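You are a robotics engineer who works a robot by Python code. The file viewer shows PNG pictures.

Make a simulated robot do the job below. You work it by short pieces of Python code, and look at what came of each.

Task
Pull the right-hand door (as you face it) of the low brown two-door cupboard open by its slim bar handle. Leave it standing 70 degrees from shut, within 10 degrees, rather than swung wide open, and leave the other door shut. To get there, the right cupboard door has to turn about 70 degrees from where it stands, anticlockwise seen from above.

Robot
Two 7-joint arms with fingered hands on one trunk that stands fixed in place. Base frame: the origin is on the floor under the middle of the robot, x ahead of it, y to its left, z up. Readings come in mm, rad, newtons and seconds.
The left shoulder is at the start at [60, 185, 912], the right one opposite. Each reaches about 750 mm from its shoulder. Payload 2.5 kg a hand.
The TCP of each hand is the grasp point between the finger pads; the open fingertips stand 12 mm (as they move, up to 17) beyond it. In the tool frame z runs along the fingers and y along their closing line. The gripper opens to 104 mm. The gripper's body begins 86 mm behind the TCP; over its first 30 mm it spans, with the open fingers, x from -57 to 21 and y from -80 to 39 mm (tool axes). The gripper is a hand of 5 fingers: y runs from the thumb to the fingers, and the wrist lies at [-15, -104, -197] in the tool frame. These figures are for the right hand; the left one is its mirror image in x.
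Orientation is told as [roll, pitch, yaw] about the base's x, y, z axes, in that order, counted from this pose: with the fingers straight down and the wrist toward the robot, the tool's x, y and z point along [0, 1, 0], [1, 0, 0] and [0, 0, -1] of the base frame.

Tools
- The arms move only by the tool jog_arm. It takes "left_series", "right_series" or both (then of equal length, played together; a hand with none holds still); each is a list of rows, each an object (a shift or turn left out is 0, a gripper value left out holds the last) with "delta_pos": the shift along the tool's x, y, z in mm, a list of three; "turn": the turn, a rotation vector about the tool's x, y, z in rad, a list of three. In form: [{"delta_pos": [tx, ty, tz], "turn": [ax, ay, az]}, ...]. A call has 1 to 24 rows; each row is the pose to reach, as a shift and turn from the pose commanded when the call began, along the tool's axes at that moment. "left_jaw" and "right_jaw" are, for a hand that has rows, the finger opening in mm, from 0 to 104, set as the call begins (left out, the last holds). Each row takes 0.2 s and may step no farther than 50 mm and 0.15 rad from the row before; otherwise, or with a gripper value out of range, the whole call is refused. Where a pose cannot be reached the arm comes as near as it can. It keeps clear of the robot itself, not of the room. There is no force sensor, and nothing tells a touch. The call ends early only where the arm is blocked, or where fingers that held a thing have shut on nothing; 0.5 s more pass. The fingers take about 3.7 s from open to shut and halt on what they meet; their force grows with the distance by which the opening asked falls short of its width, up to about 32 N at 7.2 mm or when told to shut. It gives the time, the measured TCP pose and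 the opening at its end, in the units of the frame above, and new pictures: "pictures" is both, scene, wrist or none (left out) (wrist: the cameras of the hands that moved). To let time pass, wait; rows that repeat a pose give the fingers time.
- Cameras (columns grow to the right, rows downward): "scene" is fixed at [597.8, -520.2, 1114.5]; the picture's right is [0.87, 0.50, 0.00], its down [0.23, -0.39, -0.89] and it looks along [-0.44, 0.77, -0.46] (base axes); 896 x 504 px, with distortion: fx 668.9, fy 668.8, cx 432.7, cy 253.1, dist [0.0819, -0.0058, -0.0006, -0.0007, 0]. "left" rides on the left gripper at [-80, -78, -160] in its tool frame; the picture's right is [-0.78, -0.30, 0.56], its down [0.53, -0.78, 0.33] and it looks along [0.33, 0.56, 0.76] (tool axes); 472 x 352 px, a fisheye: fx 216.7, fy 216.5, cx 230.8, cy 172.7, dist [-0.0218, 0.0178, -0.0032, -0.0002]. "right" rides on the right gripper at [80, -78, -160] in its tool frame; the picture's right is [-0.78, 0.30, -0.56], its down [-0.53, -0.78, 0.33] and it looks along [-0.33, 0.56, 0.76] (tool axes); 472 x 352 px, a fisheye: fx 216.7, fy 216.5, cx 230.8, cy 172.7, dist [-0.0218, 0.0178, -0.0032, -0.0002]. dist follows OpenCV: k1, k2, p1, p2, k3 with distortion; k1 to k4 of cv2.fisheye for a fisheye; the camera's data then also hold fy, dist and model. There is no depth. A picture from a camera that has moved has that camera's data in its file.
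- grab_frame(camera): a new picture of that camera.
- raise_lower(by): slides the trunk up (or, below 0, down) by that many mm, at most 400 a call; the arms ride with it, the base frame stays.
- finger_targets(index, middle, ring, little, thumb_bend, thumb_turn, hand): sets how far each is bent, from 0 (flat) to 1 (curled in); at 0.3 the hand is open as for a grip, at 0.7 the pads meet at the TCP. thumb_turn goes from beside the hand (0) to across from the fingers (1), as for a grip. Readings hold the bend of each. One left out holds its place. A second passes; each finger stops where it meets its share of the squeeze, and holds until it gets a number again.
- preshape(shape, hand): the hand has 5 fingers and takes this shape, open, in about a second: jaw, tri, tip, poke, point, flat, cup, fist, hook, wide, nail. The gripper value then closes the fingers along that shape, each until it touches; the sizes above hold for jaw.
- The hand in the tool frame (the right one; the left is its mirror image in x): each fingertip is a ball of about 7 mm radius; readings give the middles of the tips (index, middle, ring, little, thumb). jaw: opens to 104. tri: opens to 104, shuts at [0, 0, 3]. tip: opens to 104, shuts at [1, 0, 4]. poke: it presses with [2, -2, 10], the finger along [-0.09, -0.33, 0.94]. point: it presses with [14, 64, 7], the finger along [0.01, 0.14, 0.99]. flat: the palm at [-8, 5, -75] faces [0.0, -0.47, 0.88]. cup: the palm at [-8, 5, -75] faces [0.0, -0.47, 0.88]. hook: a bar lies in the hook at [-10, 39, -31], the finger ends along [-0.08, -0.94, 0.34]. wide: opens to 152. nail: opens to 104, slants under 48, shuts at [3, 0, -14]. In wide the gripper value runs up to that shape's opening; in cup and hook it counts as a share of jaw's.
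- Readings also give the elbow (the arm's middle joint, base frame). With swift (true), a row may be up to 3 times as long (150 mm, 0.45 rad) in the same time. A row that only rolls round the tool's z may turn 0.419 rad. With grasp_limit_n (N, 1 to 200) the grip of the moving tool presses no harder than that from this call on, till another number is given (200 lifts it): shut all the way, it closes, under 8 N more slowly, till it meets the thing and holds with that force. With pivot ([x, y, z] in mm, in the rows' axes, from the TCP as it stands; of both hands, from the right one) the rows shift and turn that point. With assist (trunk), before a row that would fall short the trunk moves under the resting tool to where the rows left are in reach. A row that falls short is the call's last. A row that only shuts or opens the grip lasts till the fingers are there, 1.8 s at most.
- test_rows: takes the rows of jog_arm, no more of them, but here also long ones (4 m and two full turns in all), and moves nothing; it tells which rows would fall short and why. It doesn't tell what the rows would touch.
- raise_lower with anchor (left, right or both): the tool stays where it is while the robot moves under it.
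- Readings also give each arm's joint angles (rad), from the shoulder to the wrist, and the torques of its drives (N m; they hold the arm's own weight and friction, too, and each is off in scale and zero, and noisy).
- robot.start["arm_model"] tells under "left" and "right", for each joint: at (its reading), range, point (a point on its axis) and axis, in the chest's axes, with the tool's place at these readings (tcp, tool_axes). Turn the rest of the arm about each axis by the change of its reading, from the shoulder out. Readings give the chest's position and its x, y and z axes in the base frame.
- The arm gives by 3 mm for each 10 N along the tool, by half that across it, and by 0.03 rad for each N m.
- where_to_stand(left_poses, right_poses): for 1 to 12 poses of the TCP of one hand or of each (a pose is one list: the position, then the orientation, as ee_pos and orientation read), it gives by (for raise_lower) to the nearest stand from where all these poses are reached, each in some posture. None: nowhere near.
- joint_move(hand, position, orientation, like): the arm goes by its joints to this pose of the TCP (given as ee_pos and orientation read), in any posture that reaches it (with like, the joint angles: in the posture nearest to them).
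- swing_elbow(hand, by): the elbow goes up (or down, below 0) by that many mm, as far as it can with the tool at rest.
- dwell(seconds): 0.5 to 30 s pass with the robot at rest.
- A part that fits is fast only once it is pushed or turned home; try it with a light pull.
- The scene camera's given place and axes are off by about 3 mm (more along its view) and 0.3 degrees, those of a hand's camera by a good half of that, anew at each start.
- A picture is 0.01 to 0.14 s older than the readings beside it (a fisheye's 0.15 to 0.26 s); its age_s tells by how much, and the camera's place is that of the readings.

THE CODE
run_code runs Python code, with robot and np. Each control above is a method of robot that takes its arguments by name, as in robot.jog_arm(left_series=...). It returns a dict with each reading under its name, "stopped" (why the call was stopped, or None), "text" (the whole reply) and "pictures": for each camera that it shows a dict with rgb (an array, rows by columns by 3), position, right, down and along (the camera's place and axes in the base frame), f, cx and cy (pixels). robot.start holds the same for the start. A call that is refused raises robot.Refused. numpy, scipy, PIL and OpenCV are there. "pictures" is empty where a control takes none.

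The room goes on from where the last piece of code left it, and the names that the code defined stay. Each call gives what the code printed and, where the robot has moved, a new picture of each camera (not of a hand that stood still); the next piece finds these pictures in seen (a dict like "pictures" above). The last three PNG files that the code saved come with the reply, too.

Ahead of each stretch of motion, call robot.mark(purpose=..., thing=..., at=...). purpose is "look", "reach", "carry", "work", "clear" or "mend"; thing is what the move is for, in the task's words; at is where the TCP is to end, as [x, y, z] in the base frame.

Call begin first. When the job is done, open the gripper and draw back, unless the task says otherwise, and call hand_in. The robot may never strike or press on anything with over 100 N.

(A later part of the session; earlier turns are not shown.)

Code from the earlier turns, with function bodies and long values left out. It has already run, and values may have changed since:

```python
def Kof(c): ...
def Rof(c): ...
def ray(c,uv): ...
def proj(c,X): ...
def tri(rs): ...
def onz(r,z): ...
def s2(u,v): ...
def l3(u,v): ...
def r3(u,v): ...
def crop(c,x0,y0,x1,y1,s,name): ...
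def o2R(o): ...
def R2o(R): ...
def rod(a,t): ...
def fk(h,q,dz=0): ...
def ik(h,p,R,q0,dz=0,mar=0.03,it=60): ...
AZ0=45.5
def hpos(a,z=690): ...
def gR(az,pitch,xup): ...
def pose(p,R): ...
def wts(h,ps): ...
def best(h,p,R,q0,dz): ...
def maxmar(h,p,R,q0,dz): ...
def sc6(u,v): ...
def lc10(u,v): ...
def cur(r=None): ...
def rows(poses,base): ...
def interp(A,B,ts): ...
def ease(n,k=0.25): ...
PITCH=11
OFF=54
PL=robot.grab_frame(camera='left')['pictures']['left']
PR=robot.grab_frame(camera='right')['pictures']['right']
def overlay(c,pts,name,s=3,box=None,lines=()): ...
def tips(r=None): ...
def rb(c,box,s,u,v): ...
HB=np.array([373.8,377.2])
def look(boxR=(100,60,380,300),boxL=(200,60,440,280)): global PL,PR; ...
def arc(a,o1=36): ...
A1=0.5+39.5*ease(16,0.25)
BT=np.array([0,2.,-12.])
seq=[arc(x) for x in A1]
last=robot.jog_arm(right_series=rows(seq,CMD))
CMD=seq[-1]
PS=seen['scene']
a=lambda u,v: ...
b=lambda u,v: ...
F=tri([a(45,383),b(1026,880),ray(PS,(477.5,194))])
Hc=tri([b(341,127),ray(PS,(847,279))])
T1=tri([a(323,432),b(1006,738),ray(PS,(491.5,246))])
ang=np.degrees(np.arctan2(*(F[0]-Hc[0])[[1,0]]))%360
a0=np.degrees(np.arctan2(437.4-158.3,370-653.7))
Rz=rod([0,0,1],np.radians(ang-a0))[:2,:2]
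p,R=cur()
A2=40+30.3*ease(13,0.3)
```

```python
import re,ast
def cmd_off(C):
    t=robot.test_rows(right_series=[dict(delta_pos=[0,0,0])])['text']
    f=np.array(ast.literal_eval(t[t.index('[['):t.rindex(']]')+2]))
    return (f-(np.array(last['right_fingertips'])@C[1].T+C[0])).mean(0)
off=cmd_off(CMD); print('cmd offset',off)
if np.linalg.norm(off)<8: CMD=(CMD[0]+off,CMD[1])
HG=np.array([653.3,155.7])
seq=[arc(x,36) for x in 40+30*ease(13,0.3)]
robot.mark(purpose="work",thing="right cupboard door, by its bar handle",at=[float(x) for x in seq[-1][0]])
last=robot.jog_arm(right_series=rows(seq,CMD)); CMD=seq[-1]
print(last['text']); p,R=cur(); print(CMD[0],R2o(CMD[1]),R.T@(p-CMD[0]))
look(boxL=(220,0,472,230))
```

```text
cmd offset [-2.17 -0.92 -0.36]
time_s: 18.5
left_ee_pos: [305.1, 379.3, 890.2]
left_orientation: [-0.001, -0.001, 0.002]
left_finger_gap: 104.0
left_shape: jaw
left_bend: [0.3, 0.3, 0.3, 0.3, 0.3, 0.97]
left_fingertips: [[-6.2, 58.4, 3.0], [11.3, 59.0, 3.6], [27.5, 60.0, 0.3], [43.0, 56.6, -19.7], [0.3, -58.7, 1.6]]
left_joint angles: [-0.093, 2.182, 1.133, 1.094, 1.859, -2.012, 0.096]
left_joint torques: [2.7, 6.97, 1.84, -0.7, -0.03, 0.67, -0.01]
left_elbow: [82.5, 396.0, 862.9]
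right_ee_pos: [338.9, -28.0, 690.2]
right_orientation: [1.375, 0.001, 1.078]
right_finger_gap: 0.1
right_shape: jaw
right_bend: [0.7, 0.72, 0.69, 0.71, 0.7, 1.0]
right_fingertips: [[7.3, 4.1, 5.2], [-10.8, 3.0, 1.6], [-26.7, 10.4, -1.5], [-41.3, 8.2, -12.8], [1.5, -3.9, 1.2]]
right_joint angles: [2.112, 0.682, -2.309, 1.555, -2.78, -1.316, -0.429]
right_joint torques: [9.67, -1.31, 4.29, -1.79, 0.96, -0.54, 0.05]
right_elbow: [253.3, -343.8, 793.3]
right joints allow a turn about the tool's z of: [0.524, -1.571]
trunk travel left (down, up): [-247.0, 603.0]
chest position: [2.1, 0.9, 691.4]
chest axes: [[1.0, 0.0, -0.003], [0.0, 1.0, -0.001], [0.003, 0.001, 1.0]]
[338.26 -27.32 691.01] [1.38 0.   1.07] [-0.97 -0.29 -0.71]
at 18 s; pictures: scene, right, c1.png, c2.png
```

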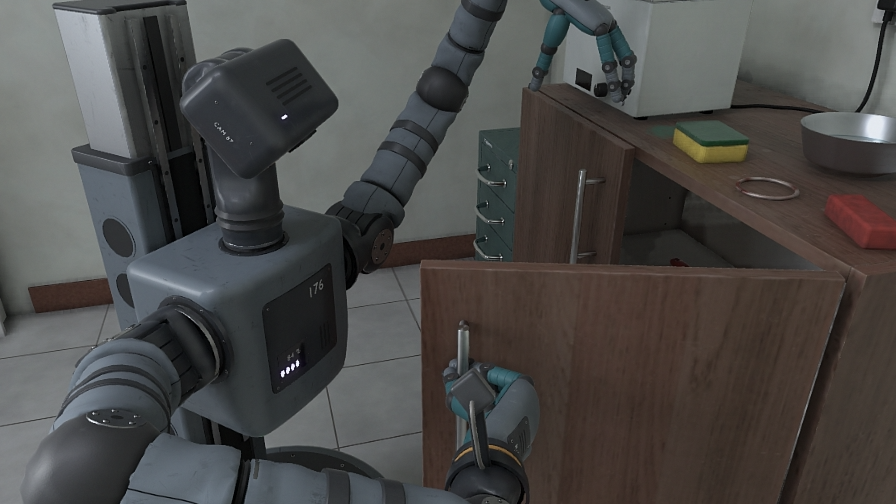

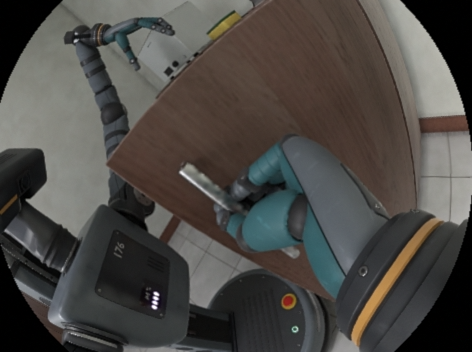

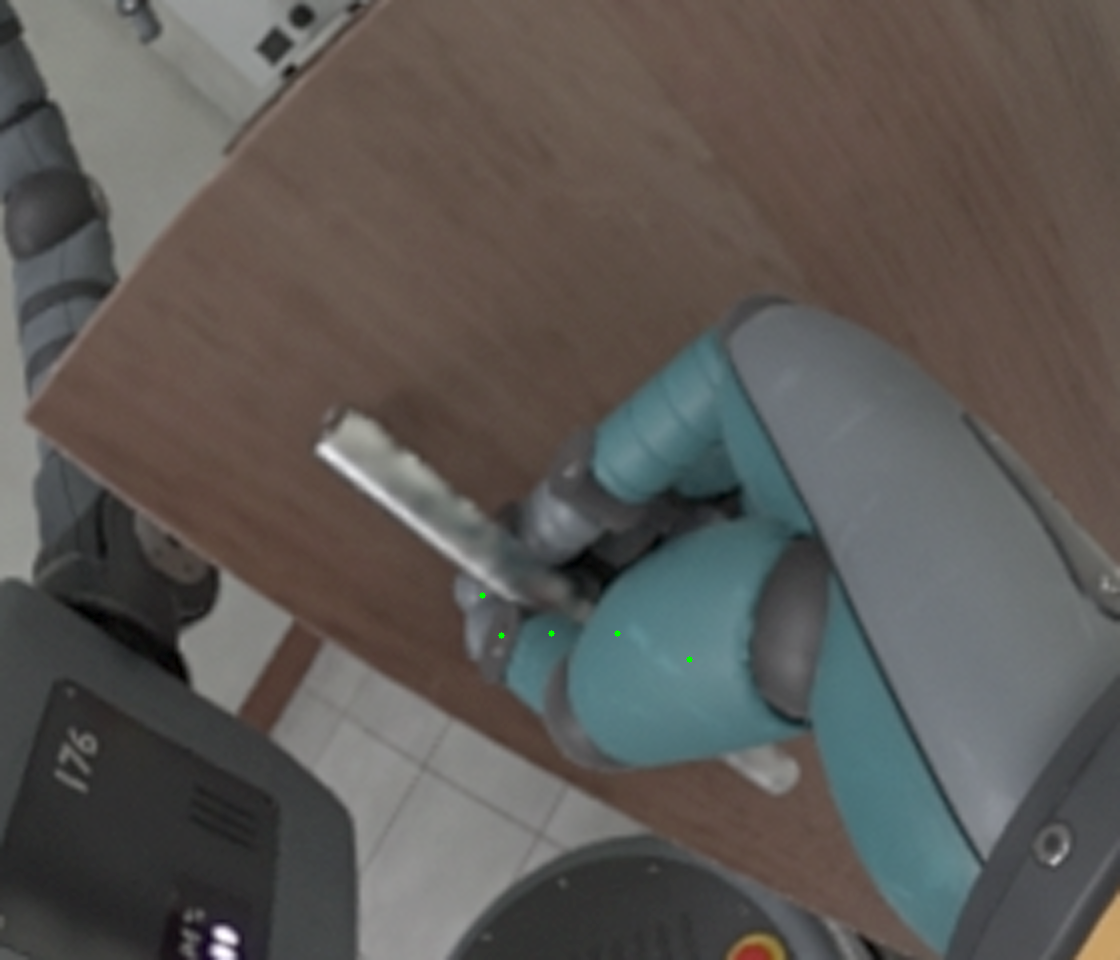

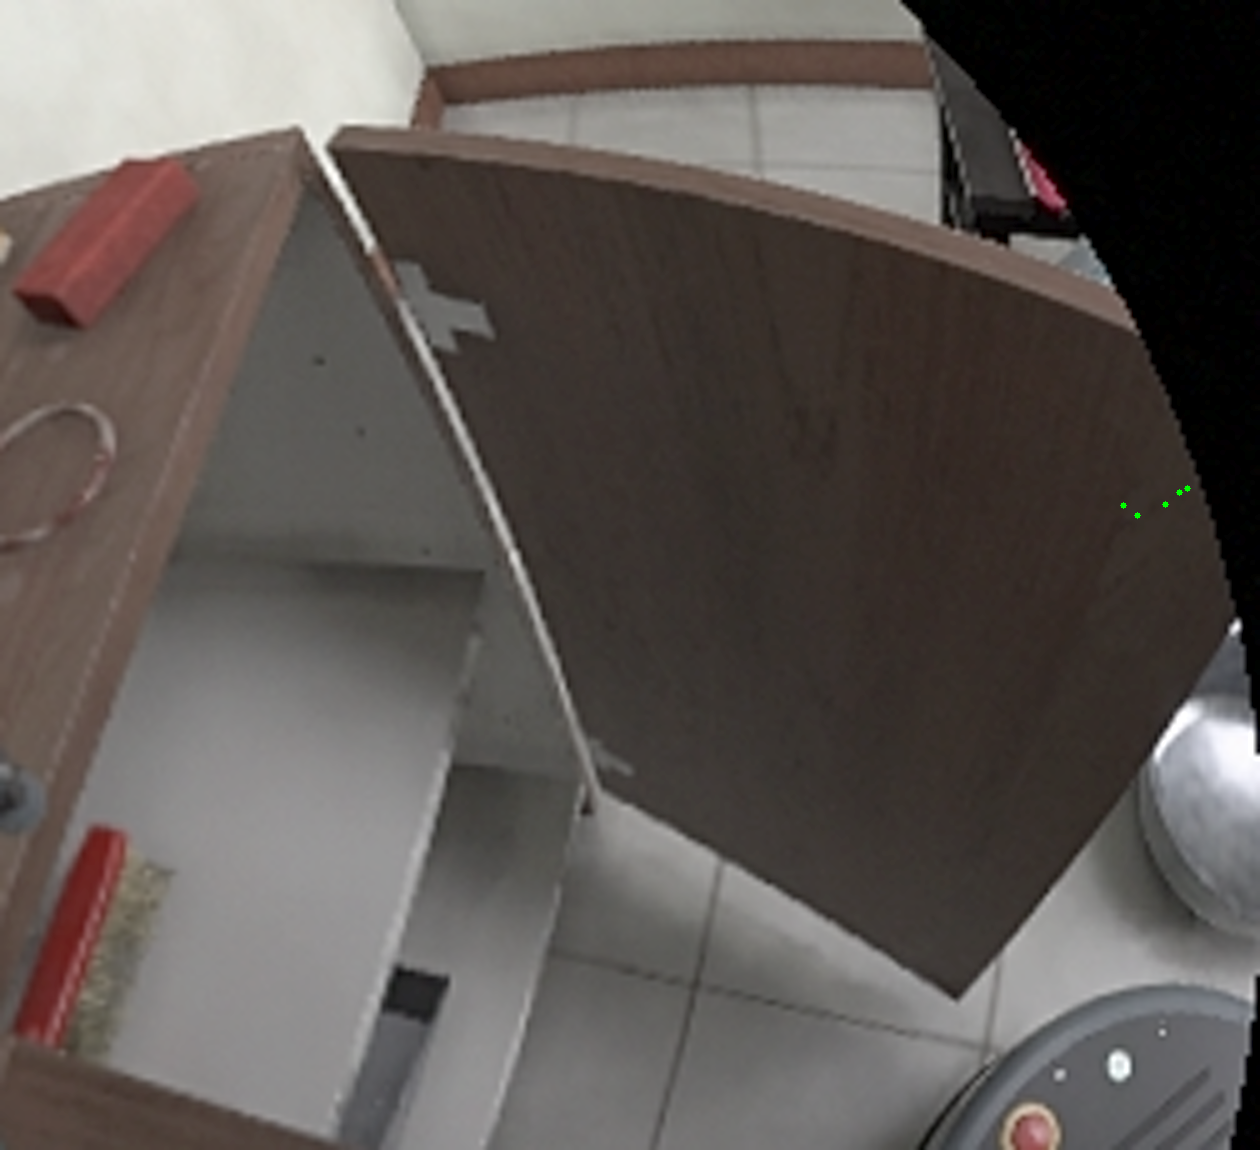

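```python
PS=seen['scene']
F=tri([rb(PR,(100,60),4,25,415),ray(PS,(421,266))]);print('free corner',F)
ang=np.degrees(np.arctan2(*(F[0]-Hc[0])[[1,0]]))%360-a0;print('door angle',ang)
p0,Re=CMD
hz=Re[:,2]*[1,1,0];hz/=np.linalg.norm(hz)
p1=p0-55*hz; p2=np.array([388,-128,700.])
seq=[((1-t)**2*p0+2*t*(1-t)*p1+t*t*p2,Re) for t in ease(11,0.25)]
for p,_ in seq: print(Re.T@(p-p0))
tt=robot.test_rows(right_series=rows(seq,CMD))['text'];print(tt)
if abs(ang-70)<3 and tt.startswith('every row'):
    robot.mark(purpose="clear",thing="bar handle of the right cupboard door",at=[float(x) for x in p2])
    last=robot.jog_arm(right_series=[dict(delta_pos=[0,0,0])],right_jaw=30)
    print(last['stopped'],last['right_finger_gap'],last['right_fingertips'],last['right_ee_pos'])
    if last['right_finger_gap']>22:
        last=robot.jog_arm(right_series=rows(seq,CMD),right_jaw=104); CMD=seq[-1]
    print(last['text'])
    look(boxR=(60,20,380,300),boxL=(160,0,472,352))
```

```text
free corner (array([294.69, -16.05, 799.23]), [0.3, 0.3])
door angle 70.16048736016523
[-0.75 -0.09 -3.94]
[ -2.22  -0.83 -12.04]
[ -4.08  -3.25 -23.36]
[ -5.64  -7.24 -34.29]
[ -6.9  -12.81 -44.82]
[ -7.86 -19.96 -54.96]
[ -8.52 -28.69 -64.7 ]
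[ -8.88 -39.   -74.05]
[ -8.94 -50.88 -83.  ]
[ -8.8  -60.08 -88.99]
[ -8.68 -64.74 -91.78]
every row is in reach
right fingertips at the last pose, as now bent (base frame): [[385.0, -121.0, 706.0], [391.0, -126.0, 690.0], [400.0, -122.0, 674.0], [411.0, -131.0, 663.0], [386.0, -131.0, 701.0]]
None 30.8 [[6.2, 22.6, 4.0], [-11.1, 21.9, 3.7], [-26.3, 22.9, -0.1], [-42.2, 24.0, -12.9], [0.1, -23.1, 3.0]] [338.7, -27.9, 690.1]
time_s: 22.8
left_ee_pos: [305.1, 379.0, 890.4]
left_orientation: [0.001, -0.001, 0.002]
left_finger_gap: 104.0
left_shape: jaw
left_bend: [0.3, 0.3, 0.3, 0.3, 0.3, 0.97]
left_fingertips: [[-6.2, 58.4, 3.0], [11.3, 59.0, 3.6], [27.5, 60.0, 0.3], [43.0, 56.6, -19.7], [0.3, -58.7, 1.6]]
left_joint angles: [-0.093, 2.183, 1.133, 1.094, 1.859, -2.014, 0.096]
left_joint torques: [2.86, 7.22, 1.8, -0.64, -0.04, 0.67, 0.04]
left_elbow: [82.5, 396.0, 862.9]
right_ee_pos: [388.8, -128.1, 700.5]
right_orientation: [1.375, 0.001, 1.076]
right_finger_gap: 98.5
right_shape: jaw
right_bend: [0.31, 0.3, 0.3, 0.32, 0.33, 0.97]
right_fingertips: [[5.4, 57.1, 3.7], [-10.9, 58.8, 4.5], [-26.9, 59.6, -0.5], [-42.0, 55.1, -18.3], [0.2, -58.9, 2.4]]
right_joint angles: [2.011, 0.705, -2.311, 1.094, -2.838, -1.744, -0.37]
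right_joint torques: [10.93, -2.11, 3.77, -2.16, 1.18, -0.33, 0.03]
right_elbow: [261.9, -348.6, 770.5]
right joints allow a turn about the tool's z of: [0.349, -0.873]
trunk travel left (down, up): [-247.0, 603.0]
chest position: [2.1, 0.6, 691.4]
chest axes: [[1.0, 0.0, -0.003], [0.0, 1.0, -0.0006], [0.003, 0.0006, 1.0]]
at 23 s; pictures: scene, right, c1.png, c2.png
```

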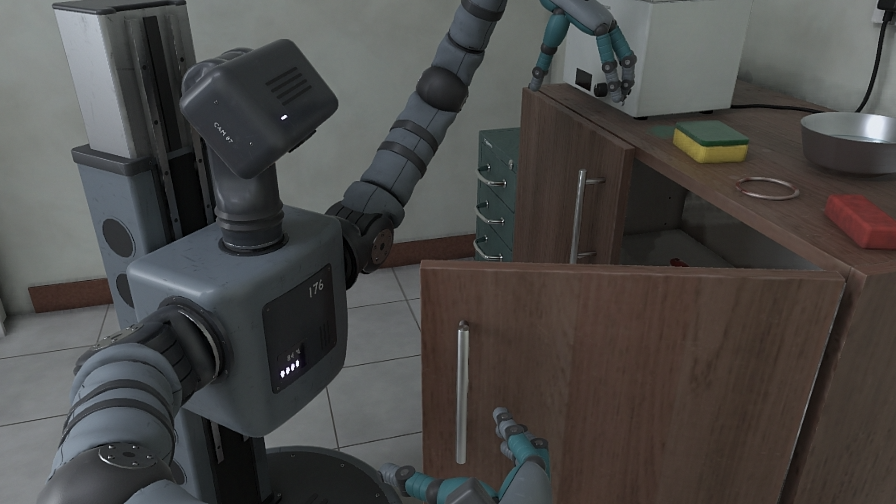

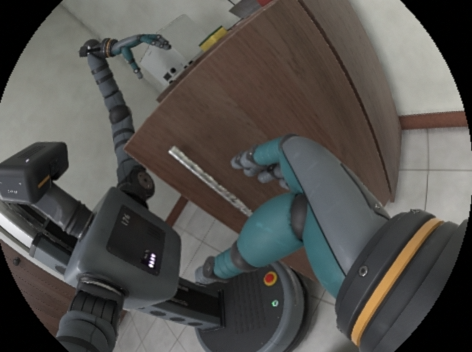

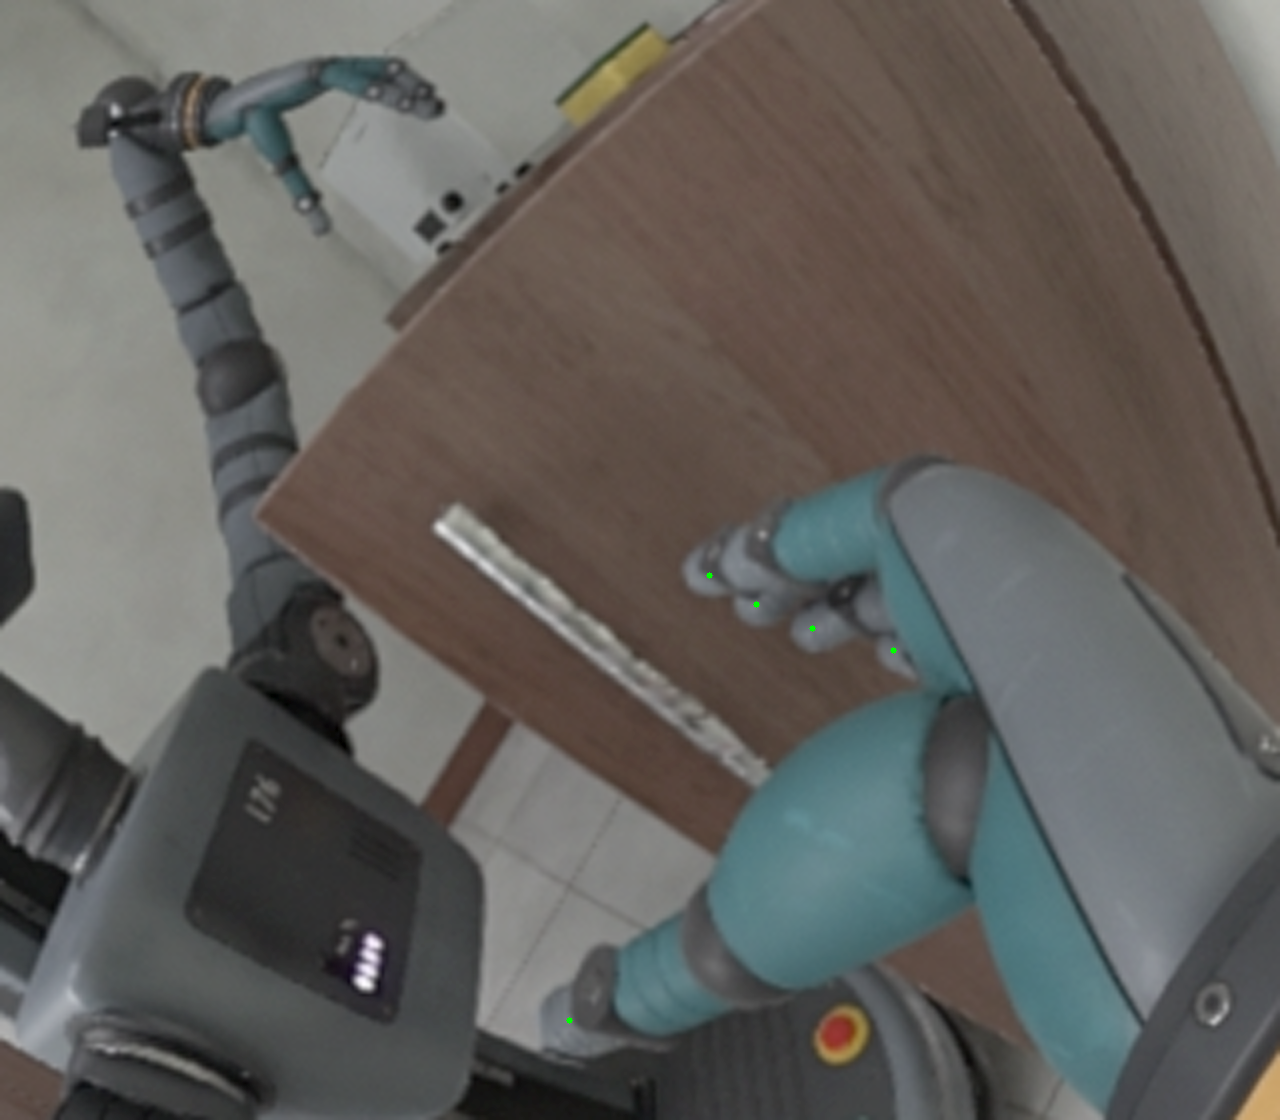

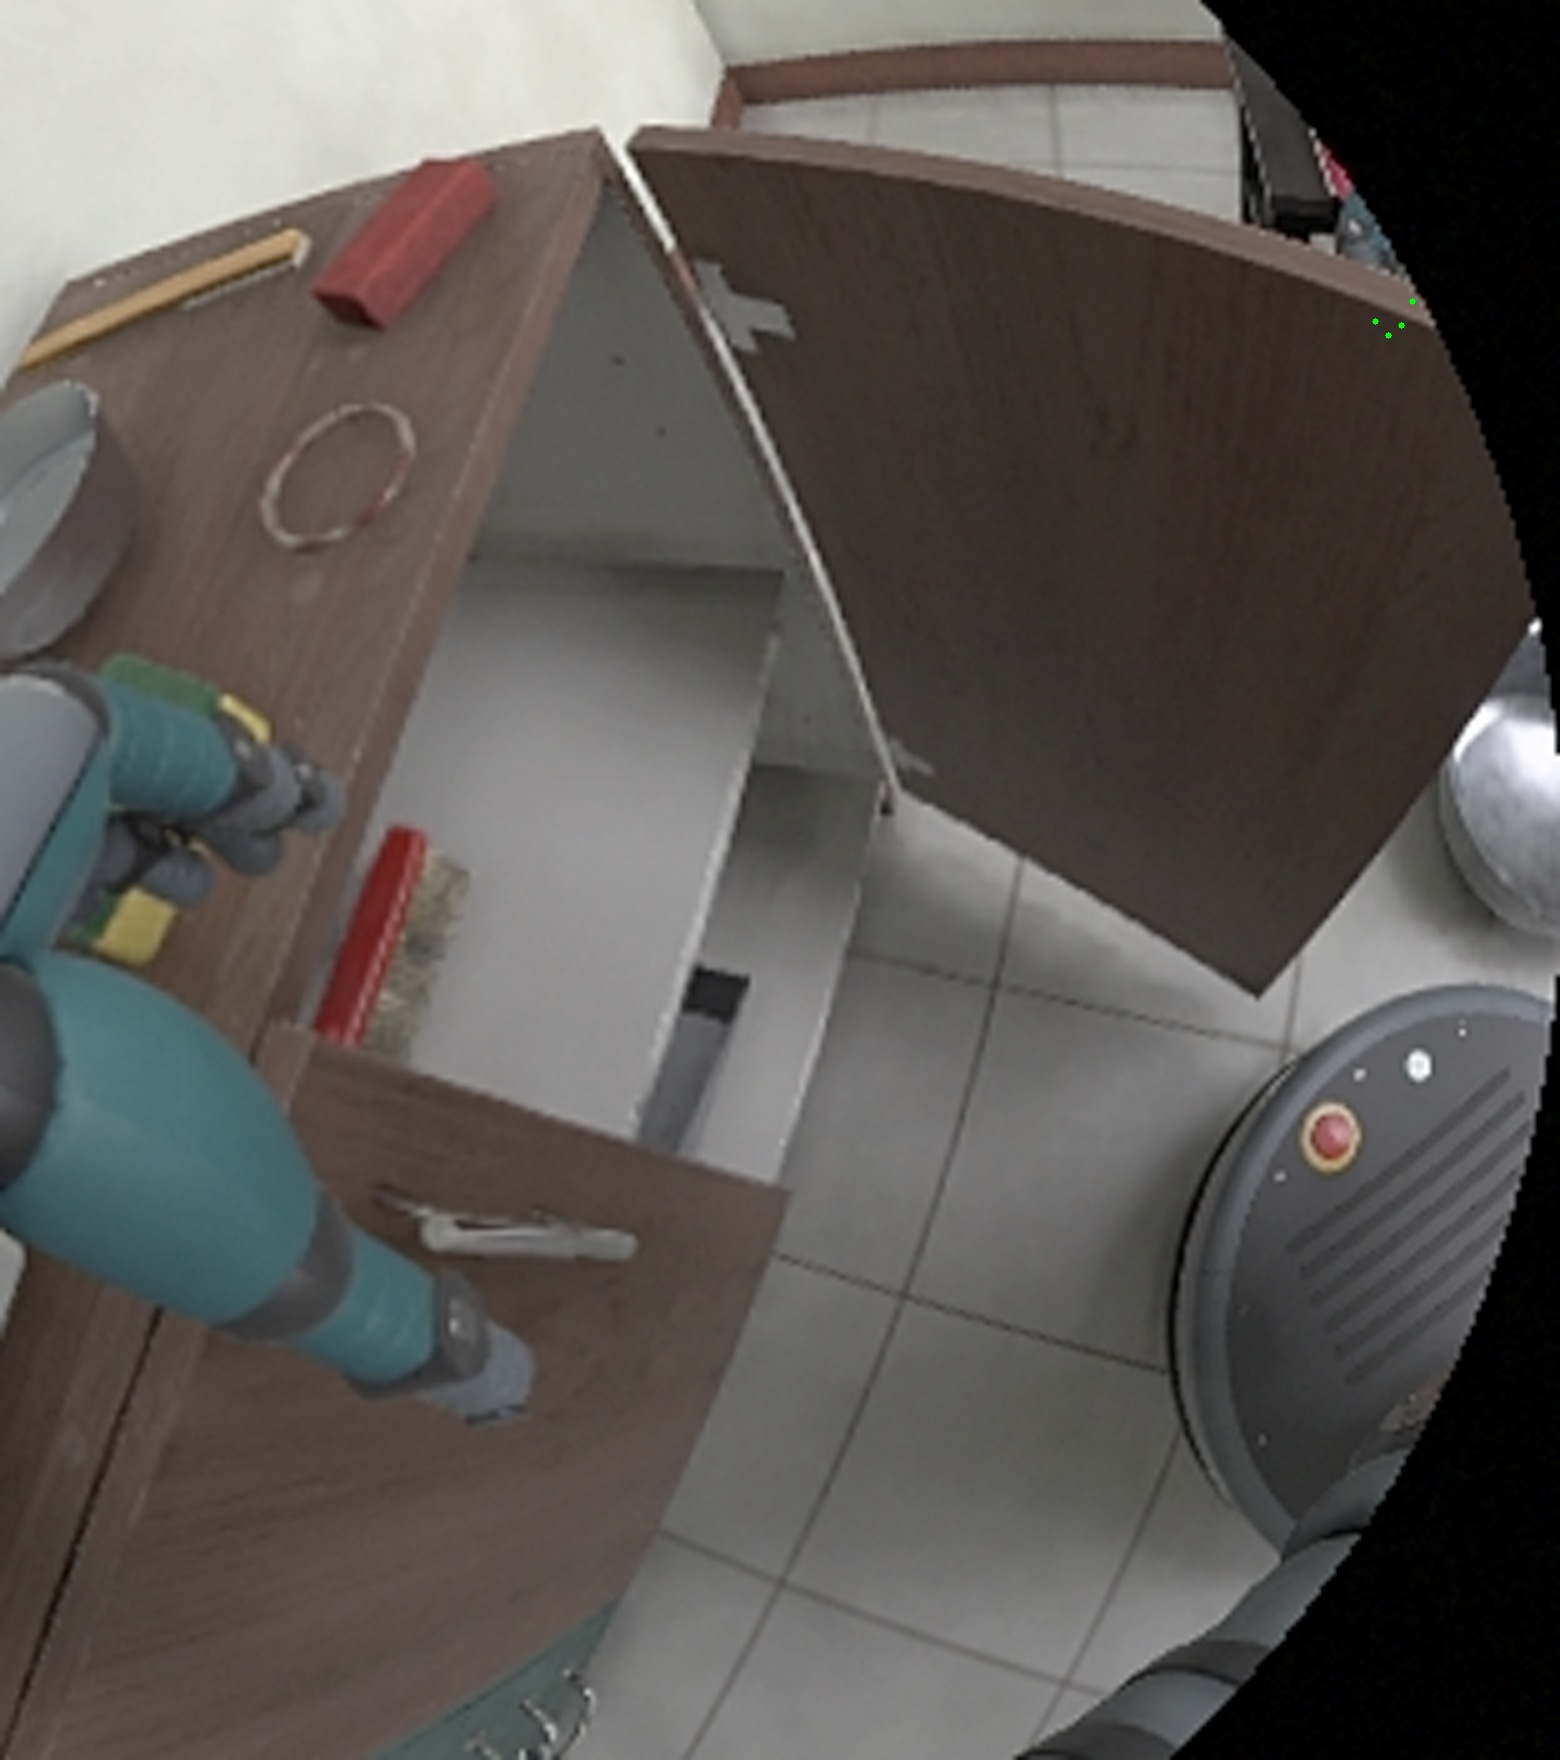

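Request:
hand_in()

```text
Handed in.
```

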